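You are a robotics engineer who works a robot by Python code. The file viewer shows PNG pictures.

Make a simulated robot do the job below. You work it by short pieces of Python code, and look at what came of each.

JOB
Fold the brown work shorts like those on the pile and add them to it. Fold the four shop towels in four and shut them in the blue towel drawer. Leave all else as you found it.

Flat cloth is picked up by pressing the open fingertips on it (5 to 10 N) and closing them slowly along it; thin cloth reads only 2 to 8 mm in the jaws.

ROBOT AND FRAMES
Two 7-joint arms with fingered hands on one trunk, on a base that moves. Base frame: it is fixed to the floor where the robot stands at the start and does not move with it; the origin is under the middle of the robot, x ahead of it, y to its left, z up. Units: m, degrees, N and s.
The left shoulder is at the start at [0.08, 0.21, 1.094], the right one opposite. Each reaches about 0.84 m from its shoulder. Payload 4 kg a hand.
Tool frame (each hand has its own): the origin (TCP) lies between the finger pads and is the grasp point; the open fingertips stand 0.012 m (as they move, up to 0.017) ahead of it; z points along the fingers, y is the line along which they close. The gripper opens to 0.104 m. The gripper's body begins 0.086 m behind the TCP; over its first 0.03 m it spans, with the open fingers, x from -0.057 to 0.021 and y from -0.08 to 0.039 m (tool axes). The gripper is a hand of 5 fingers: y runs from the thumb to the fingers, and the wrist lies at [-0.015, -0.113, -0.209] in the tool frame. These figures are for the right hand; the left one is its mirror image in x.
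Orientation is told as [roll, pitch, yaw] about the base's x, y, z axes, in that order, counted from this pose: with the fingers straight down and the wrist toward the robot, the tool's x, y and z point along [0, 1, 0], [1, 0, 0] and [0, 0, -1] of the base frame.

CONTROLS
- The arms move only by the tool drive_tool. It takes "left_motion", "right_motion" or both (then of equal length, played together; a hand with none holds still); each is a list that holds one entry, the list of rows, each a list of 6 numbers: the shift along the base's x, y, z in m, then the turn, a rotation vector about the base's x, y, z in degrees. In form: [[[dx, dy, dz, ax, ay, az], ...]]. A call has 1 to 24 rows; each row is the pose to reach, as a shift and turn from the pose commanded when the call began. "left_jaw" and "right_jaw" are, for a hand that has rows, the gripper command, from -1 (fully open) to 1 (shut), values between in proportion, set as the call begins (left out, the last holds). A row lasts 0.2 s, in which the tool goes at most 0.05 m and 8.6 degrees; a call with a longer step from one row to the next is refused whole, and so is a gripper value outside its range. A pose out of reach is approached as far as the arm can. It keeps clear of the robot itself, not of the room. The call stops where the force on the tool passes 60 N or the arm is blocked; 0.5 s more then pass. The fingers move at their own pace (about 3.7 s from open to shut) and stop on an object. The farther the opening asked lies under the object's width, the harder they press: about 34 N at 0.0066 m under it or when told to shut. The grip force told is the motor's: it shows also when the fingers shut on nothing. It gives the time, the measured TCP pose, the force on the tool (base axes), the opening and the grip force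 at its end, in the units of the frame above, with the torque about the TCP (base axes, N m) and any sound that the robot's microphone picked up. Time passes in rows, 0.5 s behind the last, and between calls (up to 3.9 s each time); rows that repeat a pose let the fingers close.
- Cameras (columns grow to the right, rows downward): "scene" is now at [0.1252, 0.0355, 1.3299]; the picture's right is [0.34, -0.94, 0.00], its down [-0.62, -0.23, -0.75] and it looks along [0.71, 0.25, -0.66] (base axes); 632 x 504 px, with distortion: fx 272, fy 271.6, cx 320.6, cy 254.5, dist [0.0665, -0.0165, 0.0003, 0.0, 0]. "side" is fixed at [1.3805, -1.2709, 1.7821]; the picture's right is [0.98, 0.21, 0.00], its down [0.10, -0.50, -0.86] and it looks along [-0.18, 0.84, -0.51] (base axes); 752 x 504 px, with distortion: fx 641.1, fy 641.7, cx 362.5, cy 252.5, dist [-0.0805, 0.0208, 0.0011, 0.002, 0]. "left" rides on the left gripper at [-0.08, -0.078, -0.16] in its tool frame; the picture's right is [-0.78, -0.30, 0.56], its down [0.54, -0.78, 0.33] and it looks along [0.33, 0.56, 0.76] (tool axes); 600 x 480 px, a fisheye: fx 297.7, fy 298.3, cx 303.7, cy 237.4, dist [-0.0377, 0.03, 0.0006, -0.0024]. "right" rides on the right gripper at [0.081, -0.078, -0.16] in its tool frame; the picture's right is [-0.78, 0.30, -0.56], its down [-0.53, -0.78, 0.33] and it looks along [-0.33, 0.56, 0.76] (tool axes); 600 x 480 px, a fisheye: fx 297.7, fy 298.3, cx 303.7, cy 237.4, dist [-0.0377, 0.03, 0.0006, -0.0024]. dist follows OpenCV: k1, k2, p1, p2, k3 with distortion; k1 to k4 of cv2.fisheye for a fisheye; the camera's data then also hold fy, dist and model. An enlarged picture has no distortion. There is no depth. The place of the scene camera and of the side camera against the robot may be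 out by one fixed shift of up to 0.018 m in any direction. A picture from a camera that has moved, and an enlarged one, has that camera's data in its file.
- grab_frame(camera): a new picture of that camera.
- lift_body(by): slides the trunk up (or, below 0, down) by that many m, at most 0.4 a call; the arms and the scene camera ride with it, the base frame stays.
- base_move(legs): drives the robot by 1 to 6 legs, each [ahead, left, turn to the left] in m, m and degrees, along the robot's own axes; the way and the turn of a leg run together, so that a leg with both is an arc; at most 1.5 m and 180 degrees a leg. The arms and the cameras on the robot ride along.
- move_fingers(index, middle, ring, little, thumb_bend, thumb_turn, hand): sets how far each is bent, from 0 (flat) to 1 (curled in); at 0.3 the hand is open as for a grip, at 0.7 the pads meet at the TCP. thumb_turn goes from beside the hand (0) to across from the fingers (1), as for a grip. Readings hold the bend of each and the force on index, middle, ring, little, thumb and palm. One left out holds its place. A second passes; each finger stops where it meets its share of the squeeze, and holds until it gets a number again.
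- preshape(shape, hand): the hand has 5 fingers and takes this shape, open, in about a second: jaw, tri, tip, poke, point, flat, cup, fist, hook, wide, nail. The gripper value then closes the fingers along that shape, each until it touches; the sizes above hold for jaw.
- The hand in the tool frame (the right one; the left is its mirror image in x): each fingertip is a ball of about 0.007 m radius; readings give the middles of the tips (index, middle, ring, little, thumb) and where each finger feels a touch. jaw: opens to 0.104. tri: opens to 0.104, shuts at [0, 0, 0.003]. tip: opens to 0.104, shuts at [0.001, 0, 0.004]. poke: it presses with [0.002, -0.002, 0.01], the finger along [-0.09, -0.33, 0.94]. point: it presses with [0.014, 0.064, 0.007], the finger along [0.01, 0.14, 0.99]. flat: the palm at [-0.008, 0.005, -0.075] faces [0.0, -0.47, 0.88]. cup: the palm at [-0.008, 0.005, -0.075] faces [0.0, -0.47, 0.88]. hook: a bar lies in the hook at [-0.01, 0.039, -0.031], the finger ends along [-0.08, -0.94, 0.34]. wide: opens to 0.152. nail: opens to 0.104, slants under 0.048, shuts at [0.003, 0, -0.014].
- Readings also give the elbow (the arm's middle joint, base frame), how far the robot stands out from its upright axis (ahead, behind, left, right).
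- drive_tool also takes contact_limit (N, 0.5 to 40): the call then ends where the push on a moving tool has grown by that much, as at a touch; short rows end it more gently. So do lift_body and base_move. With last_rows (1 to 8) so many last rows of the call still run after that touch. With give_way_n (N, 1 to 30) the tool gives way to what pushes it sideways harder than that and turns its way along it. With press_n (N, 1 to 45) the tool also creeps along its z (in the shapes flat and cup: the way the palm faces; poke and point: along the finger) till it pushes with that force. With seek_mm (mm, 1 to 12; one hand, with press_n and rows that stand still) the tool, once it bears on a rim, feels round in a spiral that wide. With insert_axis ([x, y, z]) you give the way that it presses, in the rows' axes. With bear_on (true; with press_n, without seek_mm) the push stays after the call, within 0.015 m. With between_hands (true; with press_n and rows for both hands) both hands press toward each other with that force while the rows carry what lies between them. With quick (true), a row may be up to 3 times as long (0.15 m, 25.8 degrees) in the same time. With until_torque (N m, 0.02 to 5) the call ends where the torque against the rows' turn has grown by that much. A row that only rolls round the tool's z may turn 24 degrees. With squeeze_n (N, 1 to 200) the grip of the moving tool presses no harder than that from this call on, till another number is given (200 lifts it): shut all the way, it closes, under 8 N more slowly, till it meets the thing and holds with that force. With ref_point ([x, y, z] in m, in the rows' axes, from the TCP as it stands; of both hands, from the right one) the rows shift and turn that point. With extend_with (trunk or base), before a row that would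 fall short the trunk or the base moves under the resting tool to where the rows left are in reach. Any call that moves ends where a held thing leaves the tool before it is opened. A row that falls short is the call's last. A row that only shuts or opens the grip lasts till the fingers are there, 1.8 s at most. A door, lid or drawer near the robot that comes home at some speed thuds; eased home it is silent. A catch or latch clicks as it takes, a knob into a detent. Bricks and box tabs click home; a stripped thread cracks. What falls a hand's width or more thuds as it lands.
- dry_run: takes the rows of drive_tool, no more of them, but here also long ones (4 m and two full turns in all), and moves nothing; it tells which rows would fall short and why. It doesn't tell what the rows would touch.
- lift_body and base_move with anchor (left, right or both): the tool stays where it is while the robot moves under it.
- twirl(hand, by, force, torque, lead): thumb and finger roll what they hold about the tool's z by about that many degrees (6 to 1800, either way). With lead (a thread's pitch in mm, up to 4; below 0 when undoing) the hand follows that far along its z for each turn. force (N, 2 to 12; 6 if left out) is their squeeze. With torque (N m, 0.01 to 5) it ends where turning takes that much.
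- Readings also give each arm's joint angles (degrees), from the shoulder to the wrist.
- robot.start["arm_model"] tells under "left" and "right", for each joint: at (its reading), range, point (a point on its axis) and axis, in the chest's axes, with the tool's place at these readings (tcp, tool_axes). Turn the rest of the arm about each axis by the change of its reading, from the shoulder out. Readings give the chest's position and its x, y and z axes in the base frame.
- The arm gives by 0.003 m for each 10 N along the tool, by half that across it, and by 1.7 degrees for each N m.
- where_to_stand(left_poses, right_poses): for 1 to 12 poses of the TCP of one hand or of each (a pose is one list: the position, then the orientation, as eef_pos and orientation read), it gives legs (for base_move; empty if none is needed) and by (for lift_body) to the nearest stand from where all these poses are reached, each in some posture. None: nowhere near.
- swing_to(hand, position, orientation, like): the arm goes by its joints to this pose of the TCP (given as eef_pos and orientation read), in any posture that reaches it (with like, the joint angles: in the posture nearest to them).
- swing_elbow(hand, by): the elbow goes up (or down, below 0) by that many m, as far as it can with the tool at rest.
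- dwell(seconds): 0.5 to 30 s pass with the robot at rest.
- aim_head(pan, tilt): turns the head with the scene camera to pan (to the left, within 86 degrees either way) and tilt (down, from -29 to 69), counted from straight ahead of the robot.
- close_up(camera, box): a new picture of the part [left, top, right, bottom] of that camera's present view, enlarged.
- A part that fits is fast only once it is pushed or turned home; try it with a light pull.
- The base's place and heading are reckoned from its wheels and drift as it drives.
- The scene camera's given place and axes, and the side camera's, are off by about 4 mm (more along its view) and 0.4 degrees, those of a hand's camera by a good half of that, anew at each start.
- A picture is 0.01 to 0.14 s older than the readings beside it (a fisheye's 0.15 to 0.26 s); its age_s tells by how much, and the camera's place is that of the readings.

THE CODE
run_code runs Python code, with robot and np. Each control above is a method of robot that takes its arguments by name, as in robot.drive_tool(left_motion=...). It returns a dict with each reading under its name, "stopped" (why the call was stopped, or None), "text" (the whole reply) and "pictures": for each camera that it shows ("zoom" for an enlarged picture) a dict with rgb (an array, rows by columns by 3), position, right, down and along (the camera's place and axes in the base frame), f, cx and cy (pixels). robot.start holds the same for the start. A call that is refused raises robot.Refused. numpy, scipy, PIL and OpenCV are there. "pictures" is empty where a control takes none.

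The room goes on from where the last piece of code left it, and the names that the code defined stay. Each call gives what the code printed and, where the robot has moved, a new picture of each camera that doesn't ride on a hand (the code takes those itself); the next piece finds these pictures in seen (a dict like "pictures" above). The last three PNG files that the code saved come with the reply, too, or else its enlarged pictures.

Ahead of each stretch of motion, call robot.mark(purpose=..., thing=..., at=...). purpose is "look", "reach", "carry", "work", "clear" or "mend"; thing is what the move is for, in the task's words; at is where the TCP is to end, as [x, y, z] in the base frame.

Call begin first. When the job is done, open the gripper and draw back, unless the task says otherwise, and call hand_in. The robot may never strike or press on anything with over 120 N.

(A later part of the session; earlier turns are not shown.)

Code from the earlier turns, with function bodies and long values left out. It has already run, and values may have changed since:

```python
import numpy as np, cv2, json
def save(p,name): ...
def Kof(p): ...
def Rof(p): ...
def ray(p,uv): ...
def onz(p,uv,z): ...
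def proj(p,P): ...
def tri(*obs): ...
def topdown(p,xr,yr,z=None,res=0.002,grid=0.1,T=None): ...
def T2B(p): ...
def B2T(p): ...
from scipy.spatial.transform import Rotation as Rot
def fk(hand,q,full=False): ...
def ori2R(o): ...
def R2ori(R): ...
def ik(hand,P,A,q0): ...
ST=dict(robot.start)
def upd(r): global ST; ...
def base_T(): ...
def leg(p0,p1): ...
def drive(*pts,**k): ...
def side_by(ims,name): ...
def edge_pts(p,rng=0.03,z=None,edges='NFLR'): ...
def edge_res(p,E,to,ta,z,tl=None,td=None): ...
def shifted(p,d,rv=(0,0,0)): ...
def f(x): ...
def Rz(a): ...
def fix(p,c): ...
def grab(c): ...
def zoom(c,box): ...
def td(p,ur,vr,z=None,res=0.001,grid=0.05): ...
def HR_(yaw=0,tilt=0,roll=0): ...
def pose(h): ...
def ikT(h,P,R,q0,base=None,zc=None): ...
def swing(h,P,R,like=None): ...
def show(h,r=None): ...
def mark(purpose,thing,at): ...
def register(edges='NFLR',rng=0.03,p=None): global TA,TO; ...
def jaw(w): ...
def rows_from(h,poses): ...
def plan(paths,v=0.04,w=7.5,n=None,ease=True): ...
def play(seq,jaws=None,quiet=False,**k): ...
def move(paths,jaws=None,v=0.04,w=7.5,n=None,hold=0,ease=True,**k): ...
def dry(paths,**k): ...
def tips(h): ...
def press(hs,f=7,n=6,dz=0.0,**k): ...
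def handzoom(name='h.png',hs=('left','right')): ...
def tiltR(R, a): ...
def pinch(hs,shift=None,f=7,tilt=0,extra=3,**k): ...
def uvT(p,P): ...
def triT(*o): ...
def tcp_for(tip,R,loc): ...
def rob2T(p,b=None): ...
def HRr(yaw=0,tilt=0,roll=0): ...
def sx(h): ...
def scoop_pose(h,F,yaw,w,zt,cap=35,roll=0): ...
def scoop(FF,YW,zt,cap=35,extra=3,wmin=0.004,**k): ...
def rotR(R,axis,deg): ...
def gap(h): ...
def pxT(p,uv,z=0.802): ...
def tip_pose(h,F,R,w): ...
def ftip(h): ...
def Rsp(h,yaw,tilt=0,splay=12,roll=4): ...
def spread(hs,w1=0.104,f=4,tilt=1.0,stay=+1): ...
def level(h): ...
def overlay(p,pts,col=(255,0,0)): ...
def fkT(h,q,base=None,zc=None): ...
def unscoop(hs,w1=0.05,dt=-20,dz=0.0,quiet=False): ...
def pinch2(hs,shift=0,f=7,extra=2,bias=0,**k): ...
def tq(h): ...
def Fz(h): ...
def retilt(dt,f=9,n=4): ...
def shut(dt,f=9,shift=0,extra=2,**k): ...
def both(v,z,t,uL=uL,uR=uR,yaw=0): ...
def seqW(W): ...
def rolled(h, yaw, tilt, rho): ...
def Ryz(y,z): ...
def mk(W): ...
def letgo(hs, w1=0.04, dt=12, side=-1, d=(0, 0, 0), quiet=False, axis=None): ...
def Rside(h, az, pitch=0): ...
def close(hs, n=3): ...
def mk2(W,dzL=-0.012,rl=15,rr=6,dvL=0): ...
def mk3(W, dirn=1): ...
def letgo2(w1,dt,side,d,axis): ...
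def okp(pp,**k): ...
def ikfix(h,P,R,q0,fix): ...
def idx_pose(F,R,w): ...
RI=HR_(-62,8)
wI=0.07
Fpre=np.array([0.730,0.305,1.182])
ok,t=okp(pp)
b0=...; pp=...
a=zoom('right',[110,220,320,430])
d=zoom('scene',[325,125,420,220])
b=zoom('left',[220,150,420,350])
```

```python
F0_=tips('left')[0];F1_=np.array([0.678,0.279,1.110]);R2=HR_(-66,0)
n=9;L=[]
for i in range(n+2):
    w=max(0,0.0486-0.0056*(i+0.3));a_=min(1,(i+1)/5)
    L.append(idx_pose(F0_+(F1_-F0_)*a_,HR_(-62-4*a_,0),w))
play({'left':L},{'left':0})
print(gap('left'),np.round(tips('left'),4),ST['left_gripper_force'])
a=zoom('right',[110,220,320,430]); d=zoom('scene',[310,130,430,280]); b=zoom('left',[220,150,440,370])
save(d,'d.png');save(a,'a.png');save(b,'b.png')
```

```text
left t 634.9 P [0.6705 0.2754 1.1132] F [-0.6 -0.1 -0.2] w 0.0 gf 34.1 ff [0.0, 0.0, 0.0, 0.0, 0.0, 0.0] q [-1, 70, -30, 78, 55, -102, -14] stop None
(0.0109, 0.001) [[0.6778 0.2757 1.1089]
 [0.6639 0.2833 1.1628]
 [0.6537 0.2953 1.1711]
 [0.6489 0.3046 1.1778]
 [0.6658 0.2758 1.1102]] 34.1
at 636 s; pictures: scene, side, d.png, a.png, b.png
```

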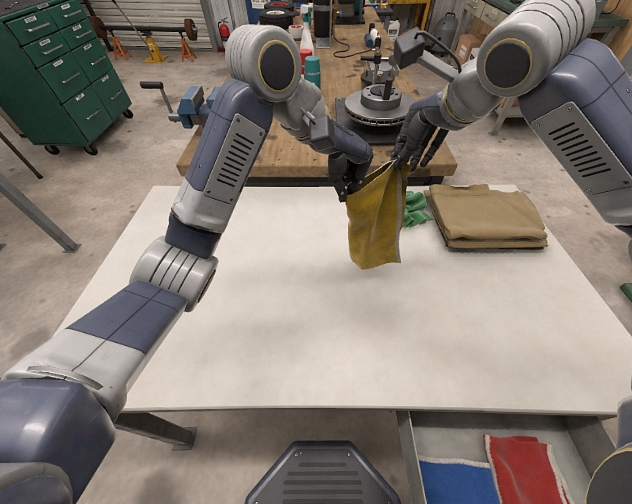

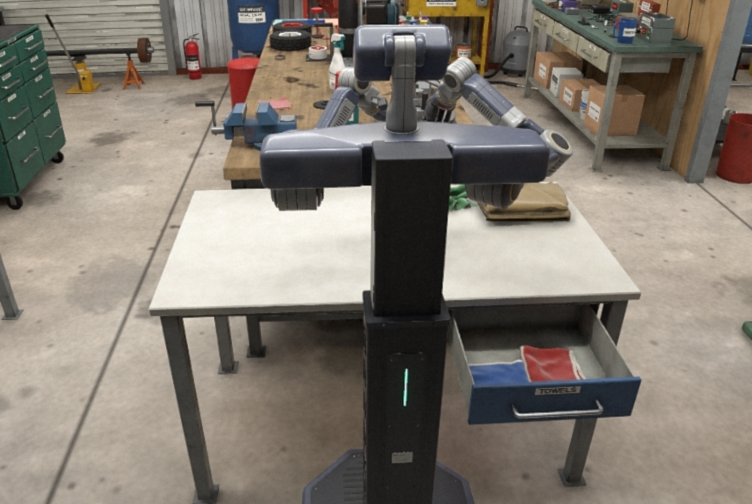

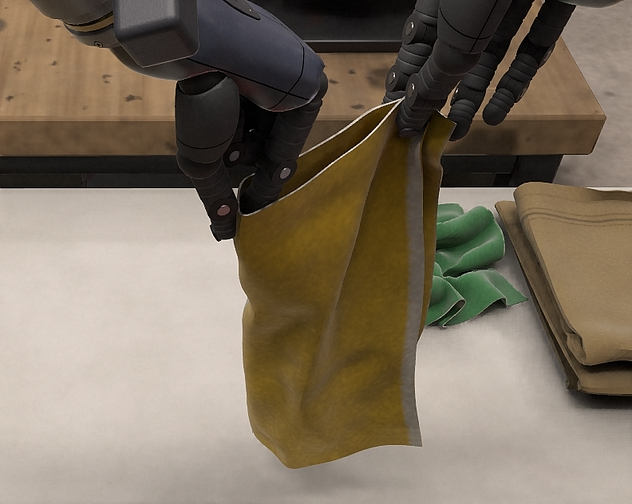

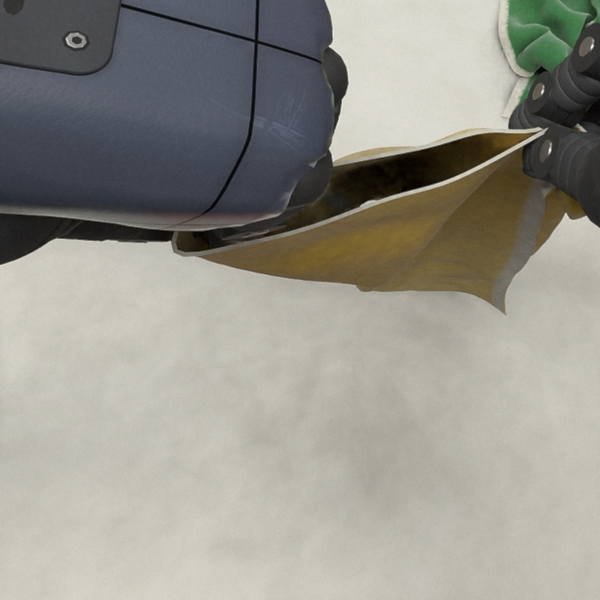

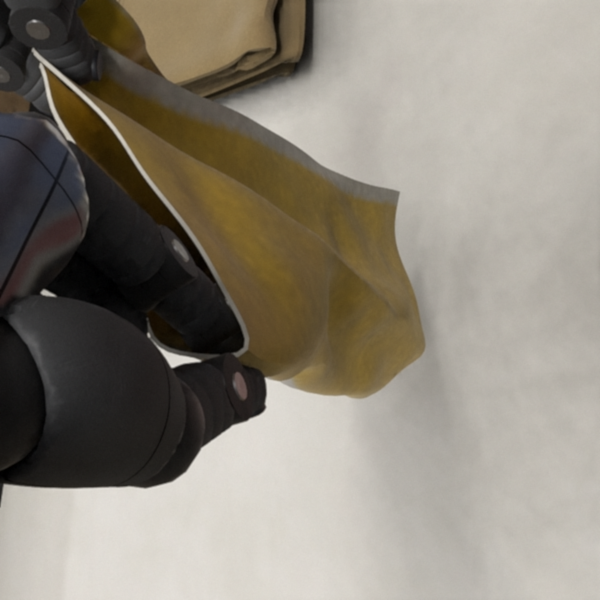

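```python
pp={'left':[((0.658,0.27,1.118),HR_(-86,0))],'right':[((0.768,0.275,1.125),rolled('right',0,0,12))]}
ok,t=okp(pp);print(t)
if ok:
    mark('work','yellow shop towel',(0.713,0.27,1.12))
    move(pp,v=0.012,w=5)
print(gap('left'),gap('right'))
a=zoom('right',[110,220,340,450]); d=zoom('scene',[310,140,430,290]); b=zoom('left',[220,130,450,360])
save(d,'d.png');save(a,'a.png');save(b,'b.png')
```

```text
every row is in reach
left t 637.7 P [0.6581 0.2705 1.1181] F [-0.2  0.7 -0.9] w 0.0 gf 33.9 ff [0.0, 0.0, 0.0, 0.1, 0.0, 0.1] q [0, 73, -27, 70, 66, -106, -35] stop None
right t 637.7 P [0.7676 0.2747 1.1249] F [1.4 0.1 0.3] w 0.0 gf 34.4 ff [0.0, 0.1, 0.0, 0.0, 0.0, 0.1] q [42, 83, -58, 103, 65, -93, 55] stop None
(0.0065, 0.0) (0.007, 0.0064)
at 639 s; pictures: scene, side, d.png, a.png, b.png
```

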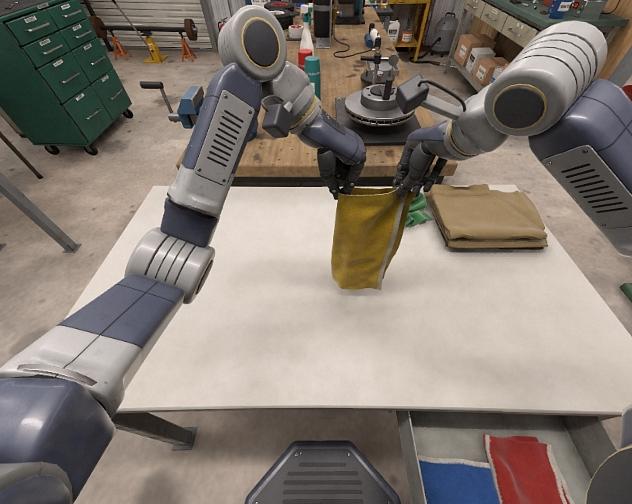

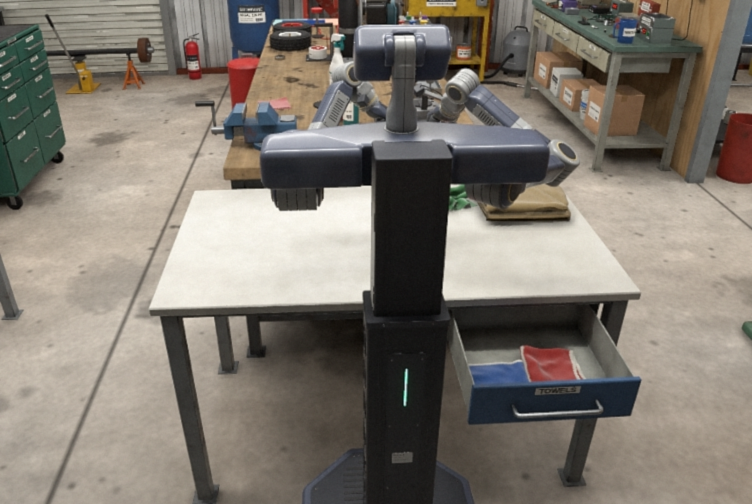

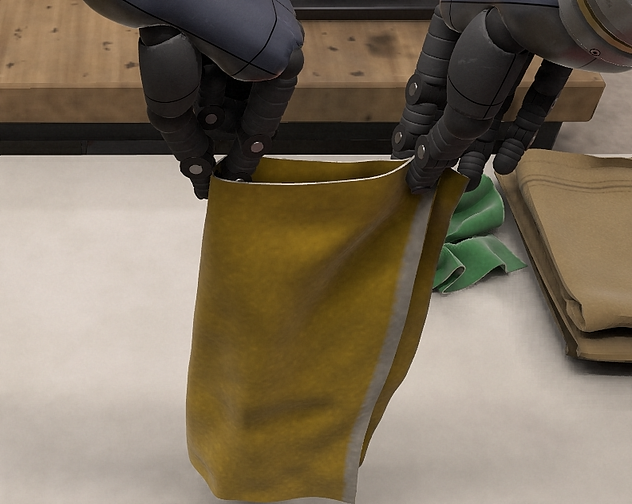

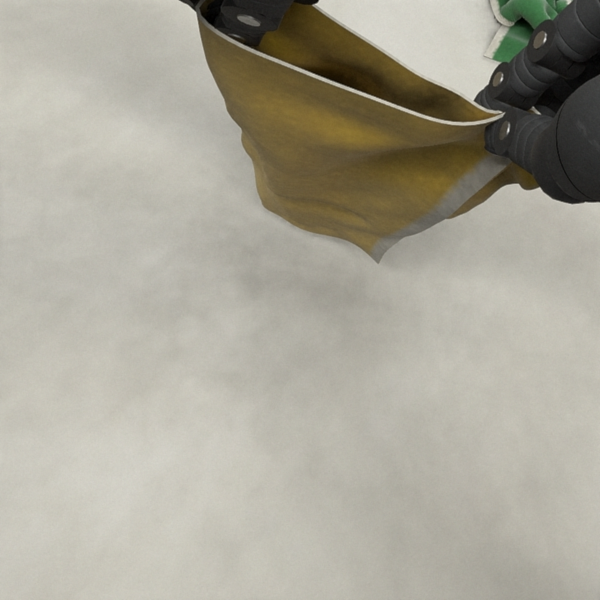

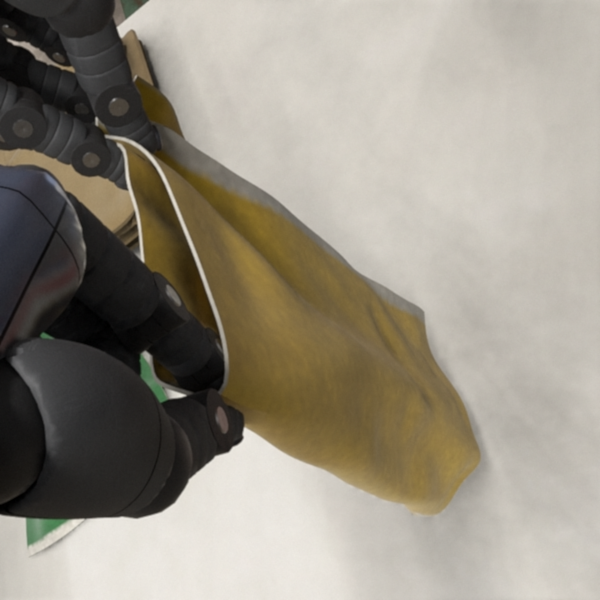

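```python
x,e=triT((a,(378,263)),(b,(424,313)));print(x,e)
mark('carry','yellow shop towel',(1.14,-0.085,1.12))
drive((0.67,-0.47,90),(1.04,-0.60,90))
register()
show('left');show('right');print(gap('left'),gap('right'))
d=zoom('scene',[290,140,430,310]); save(d,'d.png')
z=zoom('scene',[210,250,430,410])
td(z,(0.76,1.28),(-0.36,0.04),z=0.738,res=0.0008).save('td.png')
```

```text
[0.777  0.2515 0.8305] [0.0005 0.0005]
base [[-0.227, -0.039, -0.259], [-0.13, -0.37, 0.0]] [ 1.0375 -0.598  90.0589] None
reg [ 0.0037 -0.0059] 0.41714618794165337 {'N': 18, 'F': 14, 'L': 23, 'R': 23} 0.0013293419474437185
reg [-0.0011  0.0001] -0.15243476695057184 {'N': 21, 'F': 13, 'L': 24, 'R': 23} 0.001597070398424258
left t 643.0 P [ 1.0691 -0.0853  1.1177] F [-0.4  0.8 -0.5] w 0.0 gf 34.5 ff [0.0, 0.0, 0.1, 0.0, 0.0, 0.0] q [0, 73, -27, 70, 66, -106, -34] stop None
right t 643.0 P [ 1.1782 -0.081   1.1252] F [-1.3 -2.6 -0.8] w 0.0 gf 33.7 ff [0.1, 0.0, 0.0, 0.0, 0.0, 0.0] q [43, 83, -58, 103, 65, -92, 55] stop None
(0.0065, 0.0) (0.007, 0.0064)
at 644 s; pictures: scene, side, d.png, td.png
```

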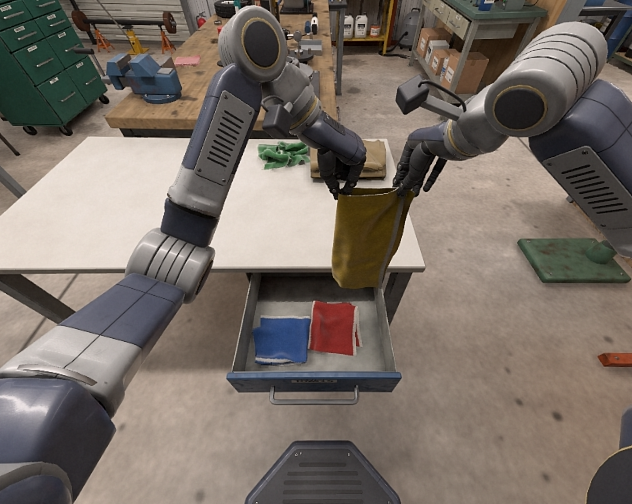

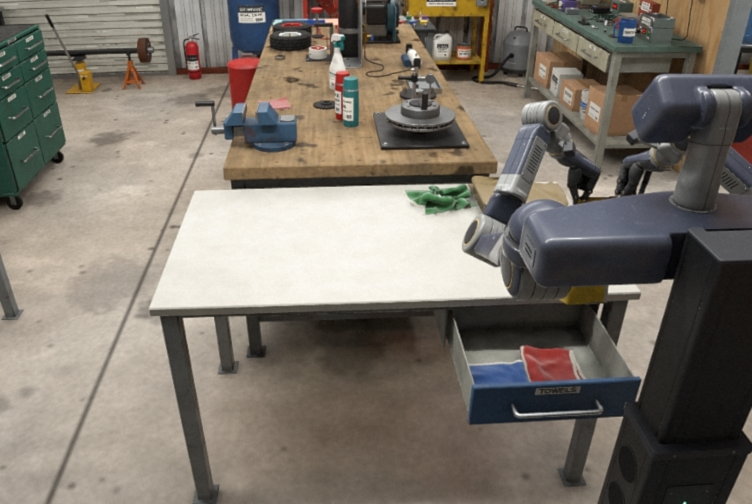

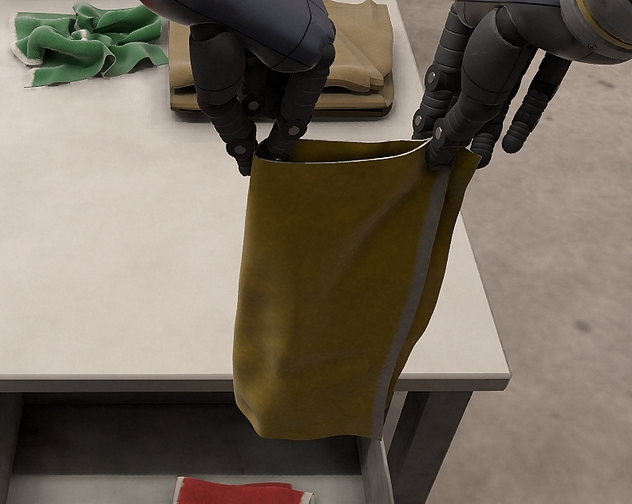

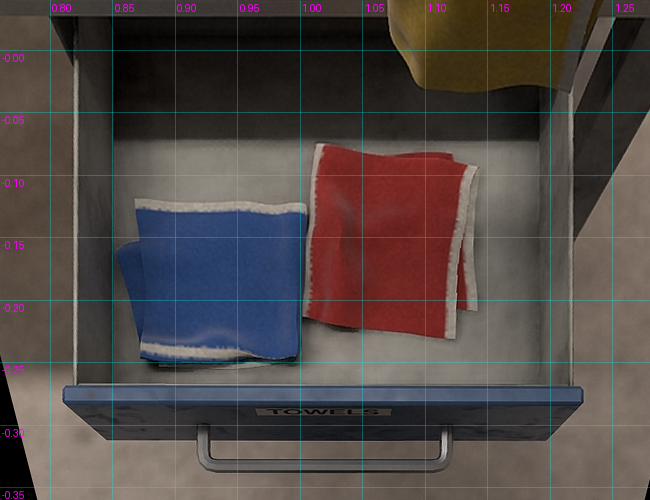

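```python
uL_,uR_=1.012,1.122
def RLt(t,tl=0): return Rot.from_rotvec([np.radians(t),0,0]).as_matrix()@HR_(-88,tl)   # t>0: tool z leans to +v
def mk4(W): return {'left':[((uL_,v_-0.003,z-0.007),RLt(t*0.5)) for v_,z,t in W],'right':[((uR_,v_,z),rolled('right',0,t,12)) for v_,z,t in W]}
print(np.round(RLt(10)[:,2],2),np.round(rolled('right',0,10,0)[:,2],2))
W0=[(-0.06,1.04,4),(-0.045,0.95,8)]
W1=[(-0.08,0.928,10),(-0.15,0.865,10),(-0.212,0.805,8),(-0.243,0.780,4)]
W2=[(-0.20,0.797,0),(-0.145,0.785,-5),(-0.10,0.742,-9),(-0.082,0.682,-10)]
ok,t=okp(mk4(W0+W1+W2));print(t)
if ok:
    mark('work','yellow shop towel',(1.067,-0.243,0.78))
    move(mk4(W0),v=0.028,hold=2)
    s1=grab('side');l1=grab('left');r1=grab('right')
    move(mk4(W1),v=0.022)
    print(gap('left'),gap('right'))
    side_by([l1,r1],'a.png'); side_by([grab('left'),grab('right')],'b.png'); d=zoom('scene',[270,270,420,400]); save(d,'d.png')
```

```text
[ 0.    0.17 -0.98] [ 0.    0.17 -0.98]
every row is in reach
left t 646.5 P [ 1.0114 -0.0477  0.9436] F [0.3 1.4 1.1] w 0.0 gf 34.0 ff [0.0, 0.0, 0.1, 0.0, 0.0, 0.0] q [9, 52, -32, 69, 58, -92, -58] stop None
right t 646.5 P [ 1.1218 -0.0453  0.9501] F [-1.2 -0.6  1.2] w 0.0 gf 34.3 ff [0.1, 0.0, 0.0, 0.0, 0.0, 0.1] q [41, 61, -83, 102, 31, -68, 63] stop None
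left t 650.1 P [ 1.0117 -0.2458  0.7729] F [0.7 0.5 0.7] w 0.0 gf 34.2 ff [0.1, 0.1, 0.0, 0.0, 0.0, 0.1] q [23, 3, -39, 98, 36, -85, -71] stop None
right t 650.1 P [ 1.1222 -0.2425  0.7805] F [-2.5 -0.2 -0.2] w 0.0 gf 33.8 ff [0.0, 0.1, 0.0, 0.0, 0.1, 0.0] q [77, 43, -140, 115, -13, -59, 85] stop None
(0.0053, -0.0012) (0.007, 0.0064)
at 650 s; pictures: scene, side, a.png, b.png, d.png
```

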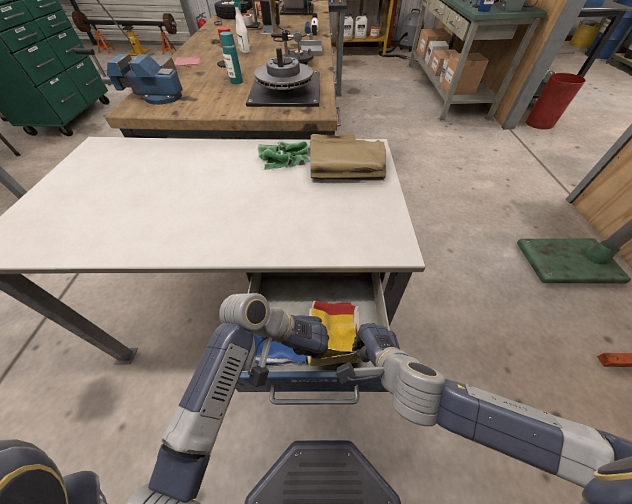

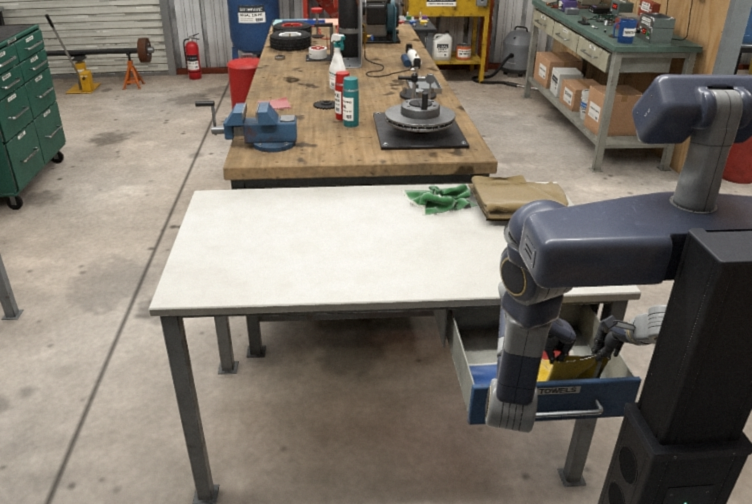

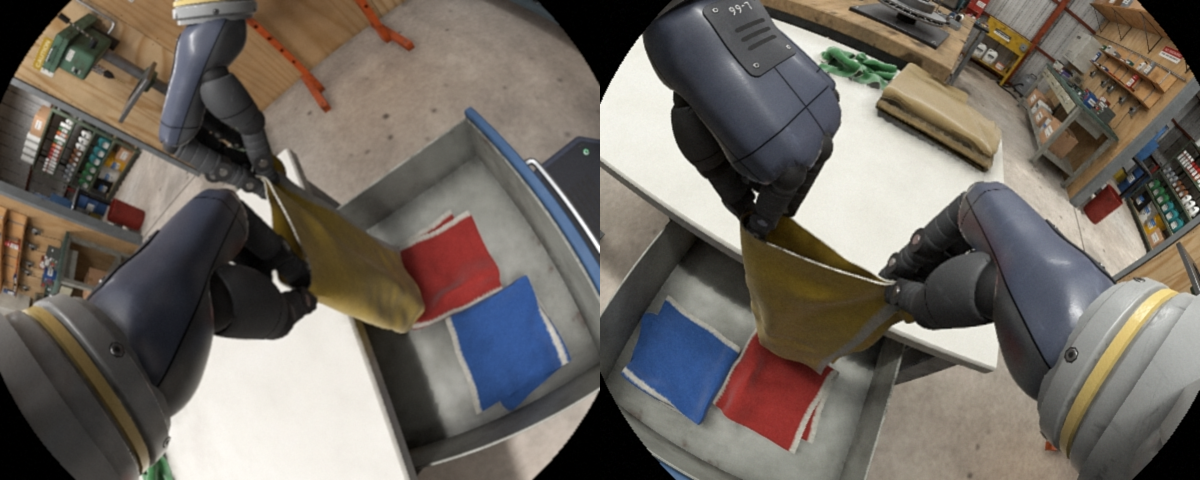

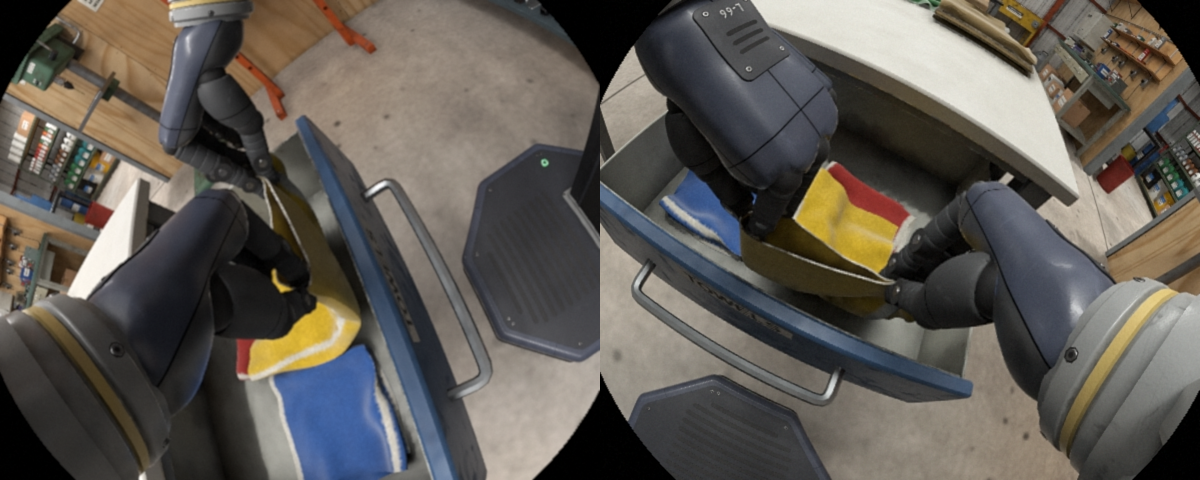

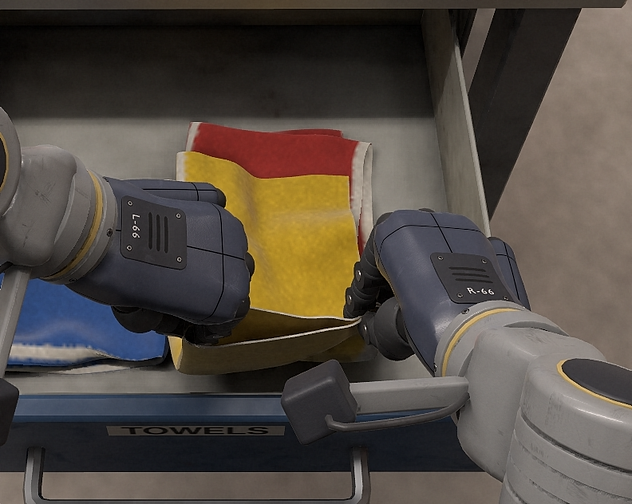

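```python
a=zoom('right',[180,140,330,290]); b=zoom('left',[220,270,380,430])
side_by([a,b],'a.png')
print(pxT(d,(177,151),0.655),pxT(d,(350,175),0.65),pxT(d,(256,178),0.652))
pr=grab('right');print(triT((d,(177,151)),(pr,(224,168))),triT((d,(350,175)),(pr,(299,227))))
```

```text
[ 0.9983 -0.0543  0.655 ] [ 1.1369 -0.0735  0.65  ] [ 1.0617 -0.0769  0.652 ]
(array([ 1.0006, -0.047 ,  0.6445]), array([0.0031, 0.0031])) (array([ 1.139 , -0.0587,  0.6218]), array([0.0015, 0.0015]))
at 650 s; pictures: a.png
```

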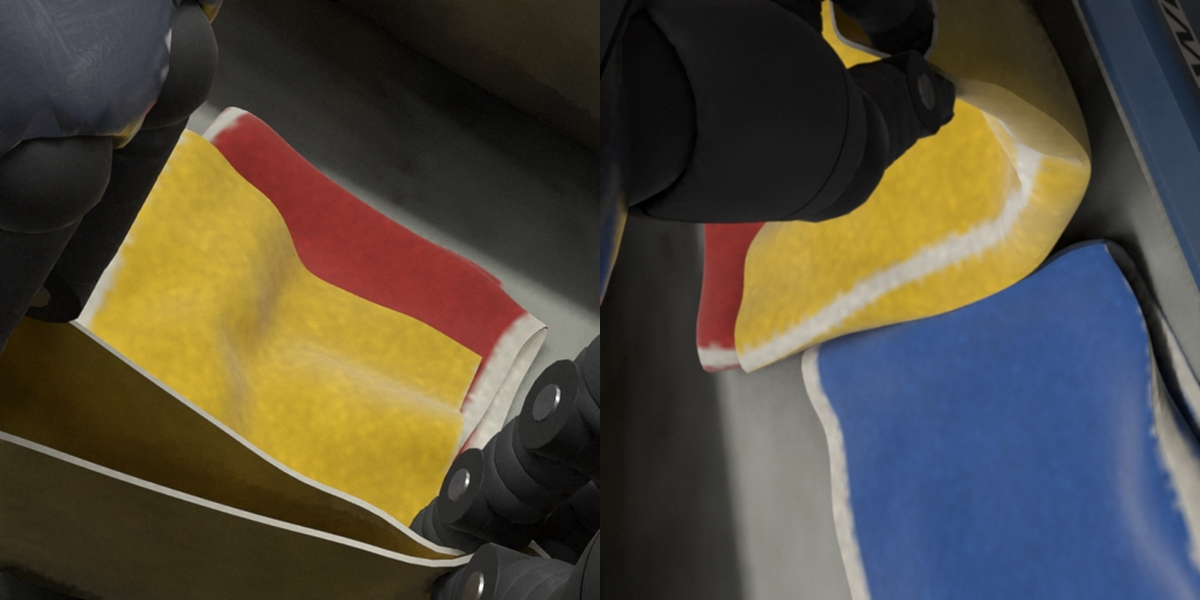

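```python
pathL=[((1.011,-0.203,0.790),RLt(0)),((1.009,-0.146,0.780),RLt(-2)),((1.007,-0.10,0.738),RLt(-2)),((1.006,-0.083,0.684),RLt(-2))]
pathR=[((1.121,-0.203,0.795),rolled('right',0,0,12)),((1.119,-0.15,0.780),rolled('right',0,-5,12)),((1.117,-0.107,0.735),rolled('right',0,-9,11)),((1.116,-0.091,0.674),rolled('right',0,-10,10))]
pp={'left':pathL,'right':pathR}
ok,t=okp(pp);print(t)
if ok:
    mark('work','yellow shop towel',(1.06,-0.087,0.68))
    move(pp,v=0.02)
    side_by([grab('left'),grab('right')],'b.png'); d=zoom('scene',[270,270,420,400]); save(d,'d.png')
```

```text
every row is in reach
left t 653.2 P [ 1.0067 -0.083   0.6837] F [-0.4 -0.4  0.5] w 0.0 gf 34.0 ff [0.0, 0.1, 0.1, 0.0, 0.0, 0.0] q [5, 39, -35, 37, 62, -66, -85] stop None
right t 653.2 P [ 1.1156 -0.0911  0.6734] F [-2.5 -1.   1.8] w 0.0 gf 34.3 ff [0.0, 0.0, 0.1, 0.1, 0.1, 0.1] q [34, 43, -98, 67, 28, -44, 60] stop None
at 653 s; pictures: scene, side, b.png, d.png
```

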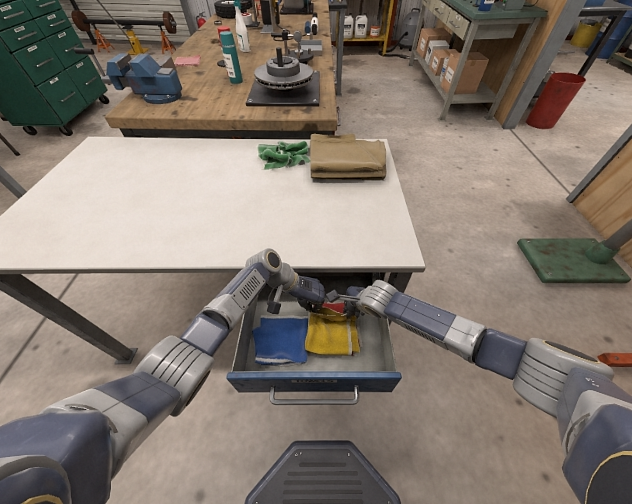

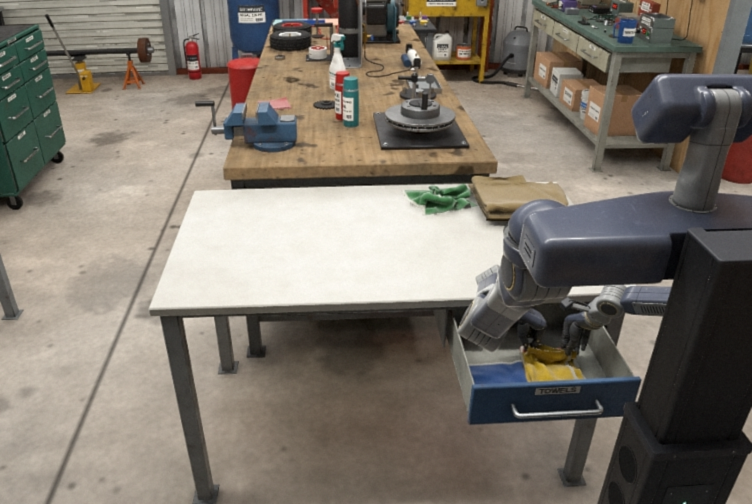

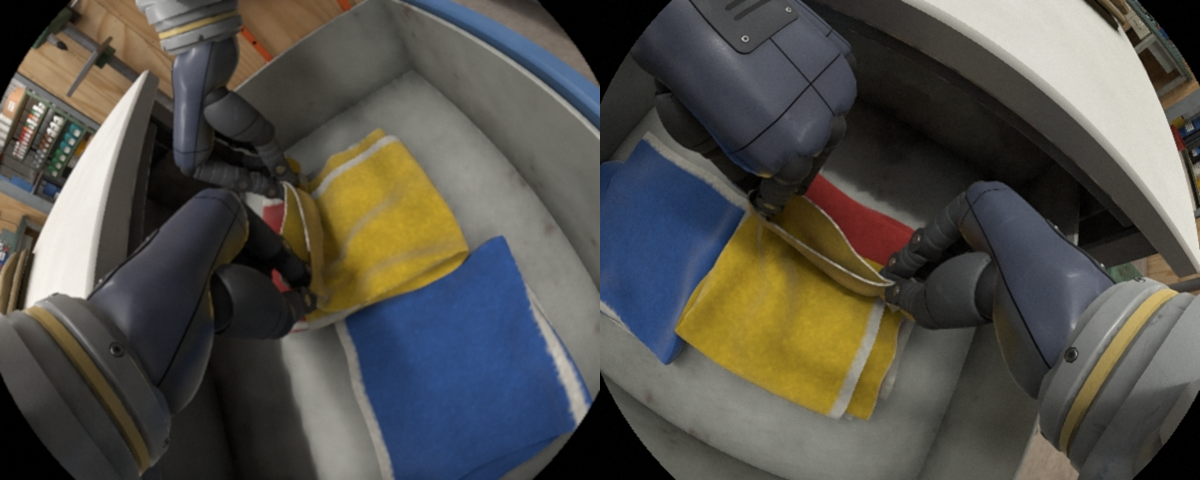

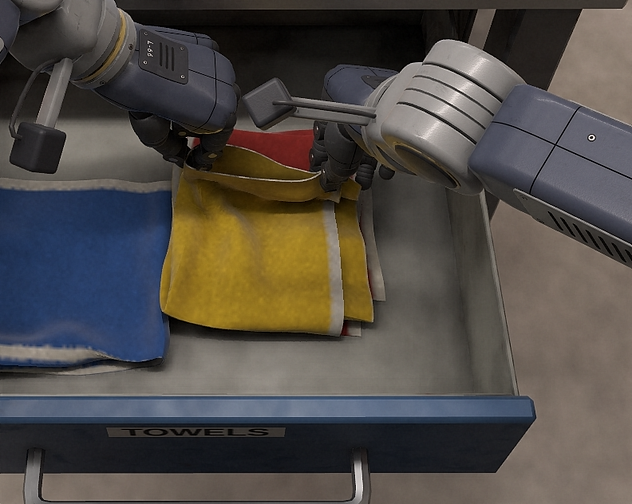

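```python
seq=letgo2({'right':0.04},{'right':14},{'right':-1},{'right':(0,0.002,-0.003)},(1,0,0))
n=len(seq['right']);F0_=tips('left')[0];L=[]
for i in range(n):
    a_=(i+1)/n;w=min(0.024,0.0056*(i+1));b_=max(0,(i-2)/(n-3))
    L.append(idx_pose(F0_+np.array([0.002,0.026,0.010])*b_,RLt(-2+15*b_),w))
seq['left']=L
r=robot.dry_run(**{h+'_motion':[rows_from(h,seq[h])] for h in seq});print(r['text'].split('\n')[0])
if 'every row is in reach' in r['text']:
    mark('clear','yellow shop towel',(1.06,-0.06,0.69))
    play(seq,{'left':0.024,'right':0.04})
side_by([grab('left'),grab('right')],'b.png'); d=zoom('scene',[270,270,420,400]); save(d,'d.png')
```

```text
every row is in reach
right t 655.3 P [ 1.1157 -0.0702  0.6739] F [-0.7 -0.5 -1.5] w 0.0408 gf 0.0 ff [0.0, 0.0, 0.0, 0.0, 0.1, 0.0] q [39, 35, -97, 68, 2, -36, 70] stop None
left t 655.3 P [ 0.9935 -0.0606  0.6905] F [ 0.1  1.2 -0.7] w 0.0255 gf 0.0 ff [0.0, 0.1, 0.0, 0.0, 0.0, 0.0] q [11, 31, -36, 50, 56, -58, -91] stop None
at 655 s; pictures: scene, side, b.png, d.png
```

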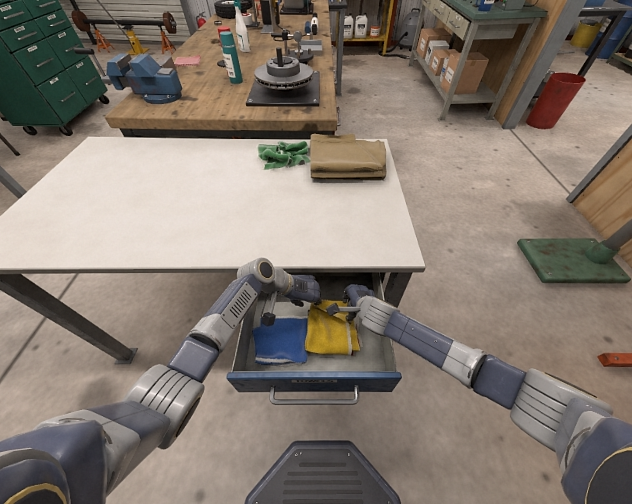

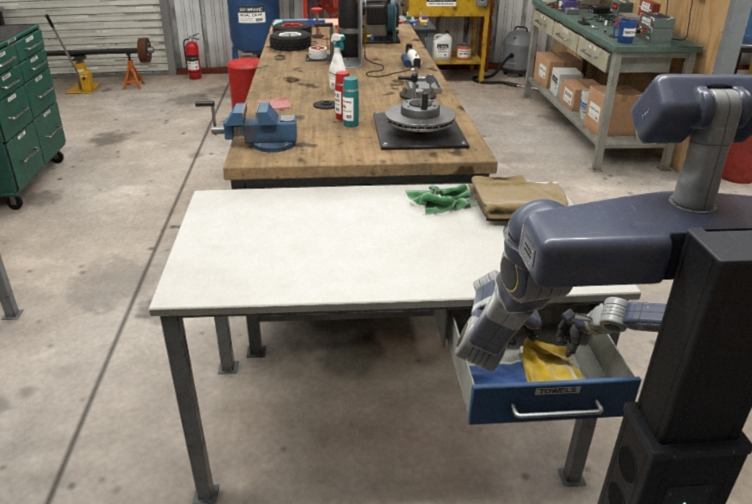

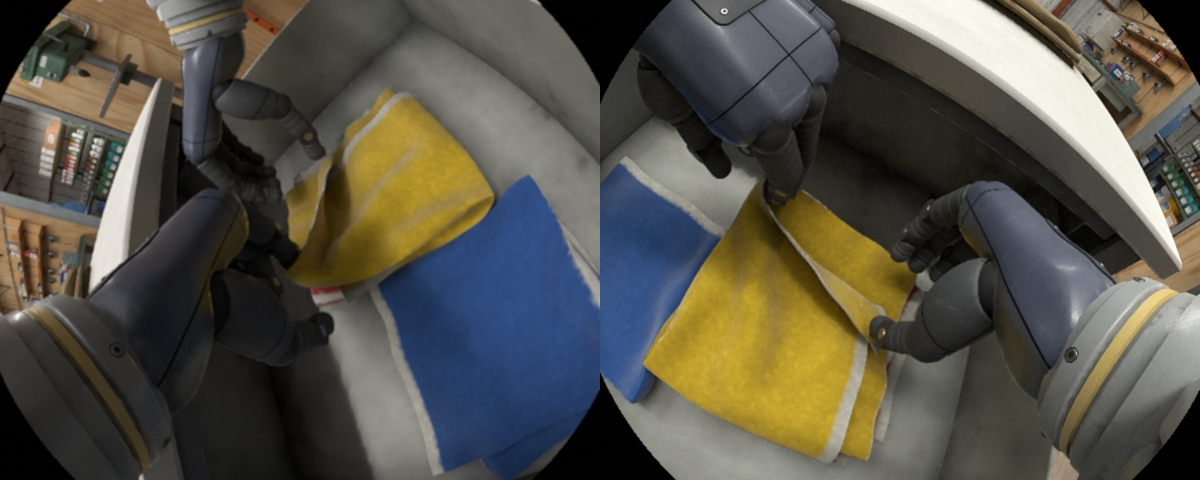

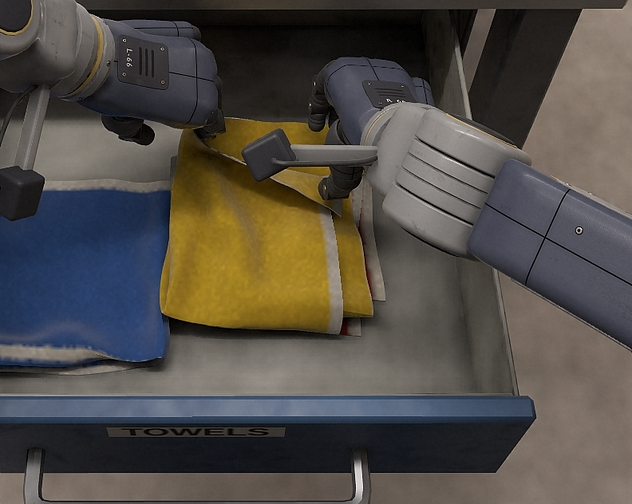

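```python
a=zoom('right',[140,170,340,370]); b=zoom('left',[250,110,420,310])
save(a,'a.png');save(b,'b.png');print(np.round(tips('right'),3),np.round(tips('left'),3))
```

```text
[[ 1.11  -0.043  0.672]
 [ 1.126 -0.042  0.669]
 [ 1.143 -0.043  0.67 ]
 [ 1.16  -0.041  0.68 ]
 [ 1.115 -0.098  0.669]] [[ 1.013 -0.059  0.687]
 [ 0.989 -0.063  0.738]
 [ 0.985 -0.048  0.749]
 [ 0.983 -0.04   0.759]
 [ 0.974 -0.061  0.688]]
at 655 s; pictures: a.png, b.png
```

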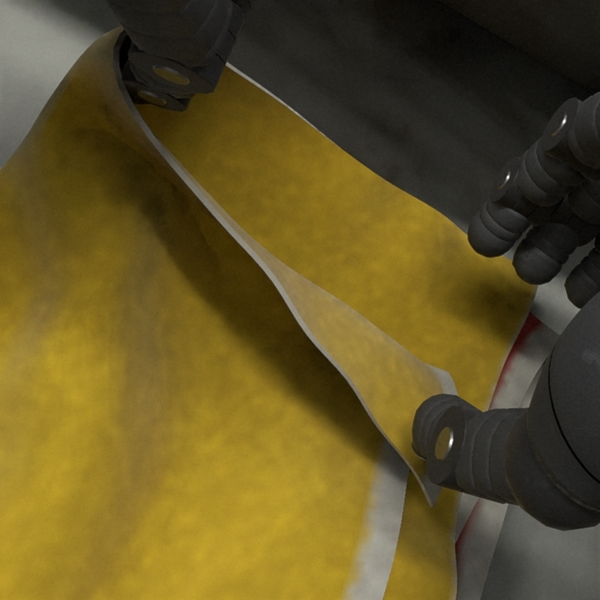

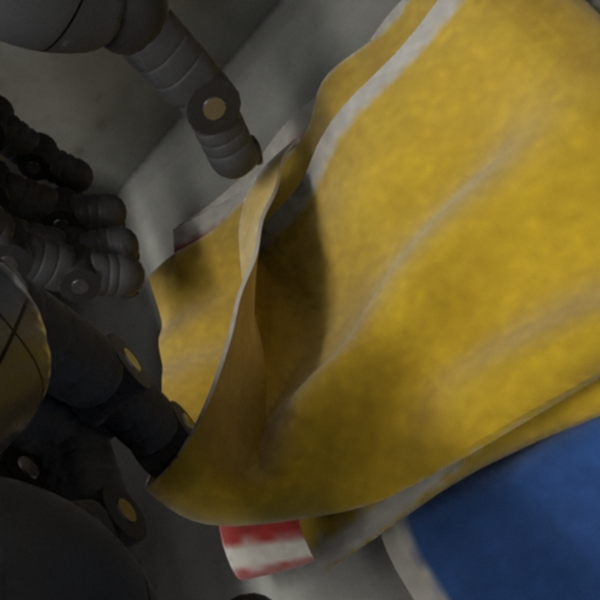

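```python
print(triT((a,(433,505)),(b,(297,140))),triT((a,(283,295)),(b,(243,283))))
PR,RR=pose('right');Rs=rolled('right',0,12,6)
pp={'right':[(PR+[0,-0.004,0.028],RR),((1.096,-0.135,0.70),Rs),((1.09,-0.142,0.672),Rs),((1.09,-0.125,0.668),Rs),((1.094,-0.052,0.669),rolled('right',0,14,6))]}
ok,t=okp(pp);print(t)
if ok:
    mark('mend','yellow shop towel',(1.094,-0.052,0.669))
    move({'right':pp['right'][:3]},{'right':0.012},v=0.022)
    a=zoom('right',[140,120,380,360])
    move({'right':pp['right'][3:]},v=0.014)
side_by([a,zoom('right',[120,170,380,430])],'a.png'); save(zoom('left',[230,90,470,330]),'b.png')
```

```text
(array([ 1.1266, -0.1059,  0.6402]), array([0.0004, 0.0004])) (array([ 1.0655, -0.084 ,  0.6716]), array([0.0004, 0.0004]))
every row is in reach
right t 657.3 P [ 1.0897 -0.1421  0.6721] F [0.2 0.  0.8] w 0.0122 gf 0.0 ff [0.0, 0.0, 0.0, 0.1, 0.0, 0.0] q [58, 22, -115, 78, -31, -43, 83] stop None
right t 659.3 P [ 1.0933 -0.0519  0.669 ] F [ 0.3 -1.4  0.1] w 0.0122 gf 0.0 ff [0.1, 0.0, 0.0, 0.0, 0.0, 0.0] q [30, 28, -88, 62, -26, -36, 84] stop None
at 659 s; pictures: scene, side, a.png, b.png
```

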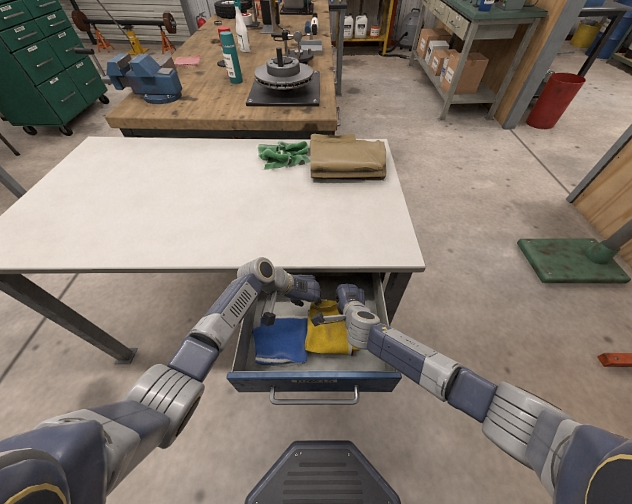

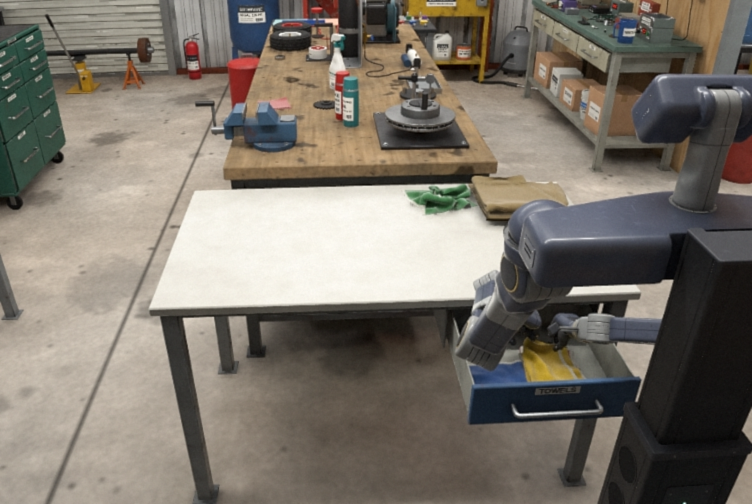

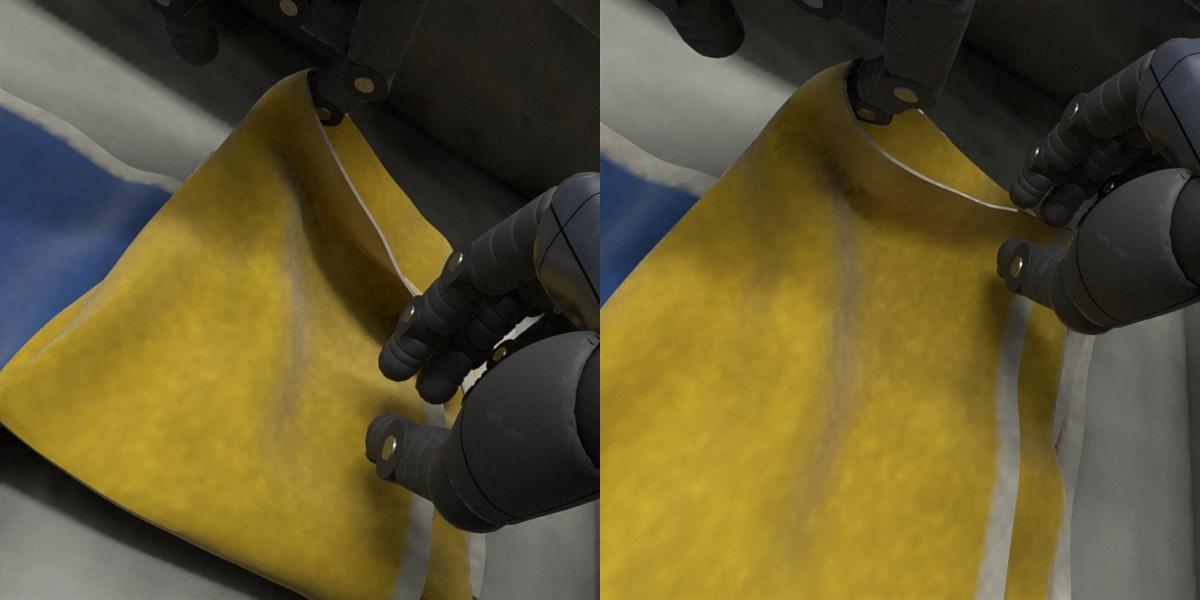

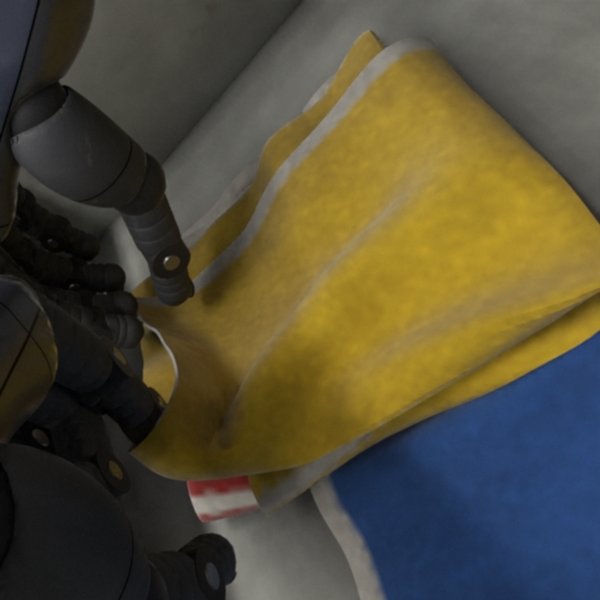

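```python
F0_=tips('left')[0]
pp={'left':[idx_pose(F0_+[0.004,0.013,0.012],RLt(19),0.024),idx_pose(F0_+[0.004,0.013,0.04],RLt(22),0.024)]}
ok,t=okp(pp);print(t)
if ok:
    mark('clear','yellow shop towel',(1.0,-0.05,0.73))
    move(pp,v=0.015)
save(zoom('right',[120,170,380,430]),'a.png');show('left');print(np.round(tips('left'),3))
```

```text
every row is in reach
left t 660.6 P [ 0.9964 -0.0474  0.7294] F [-0.1  0.9  0.6] w 0.0255 gf 0.0 ff [0.1, 0.1, 0.0, 0.1, 0.1, 0.1] q [14, 27, -36, 62, 50, -56, -90] stop None
left t 660.6 P [ 0.9964 -0.0474  0.7294] F [-0.1  0.9  0.6] w 0.0255 gf 0.0 ff [0.1, 0.1, 0.0, 0.1, 0.1, 0.1] q [14, 27, -36, 62, 50, -56, -90] stop None
[[ 1.016 -0.045  0.726]
 [ 0.992 -0.057  0.776]
 [ 0.988 -0.044  0.789]
 [ 0.986 -0.037  0.8  ]
 [ 0.976 -0.047  0.726]]
at 661 s; pictures: scene, side, a.png
```

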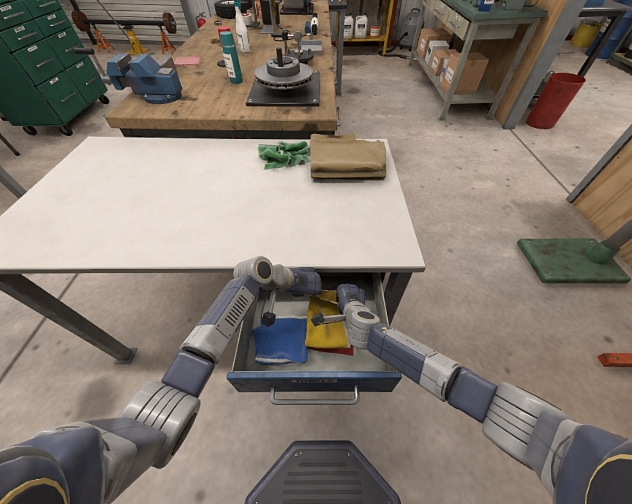

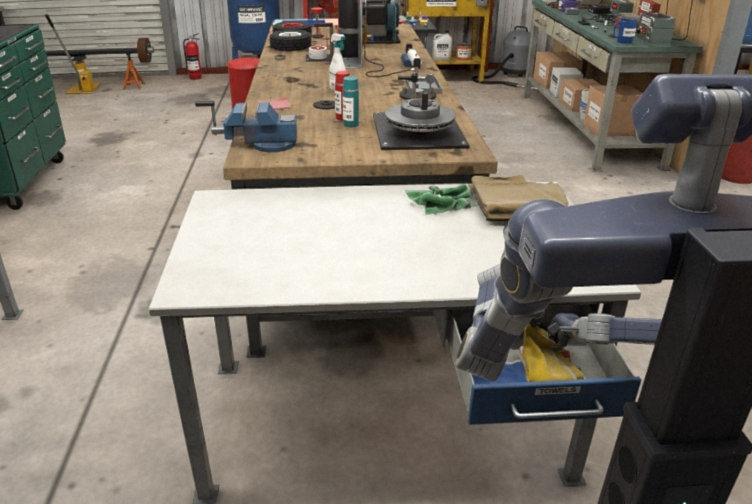

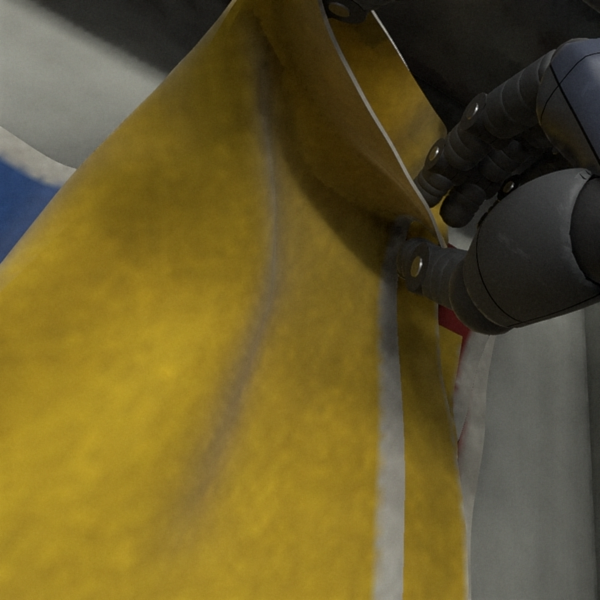

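```python
a=zoom('right',[170,110,290,230]); b=zoom('left',[230,190,380,340]); c=zoom('side',[505,305,585,385])
save(a,'a.png');save(b,'b.png');save(c,'c.png')
```

```text
at 661 s; pictures: a.png, b.png, c.png
```

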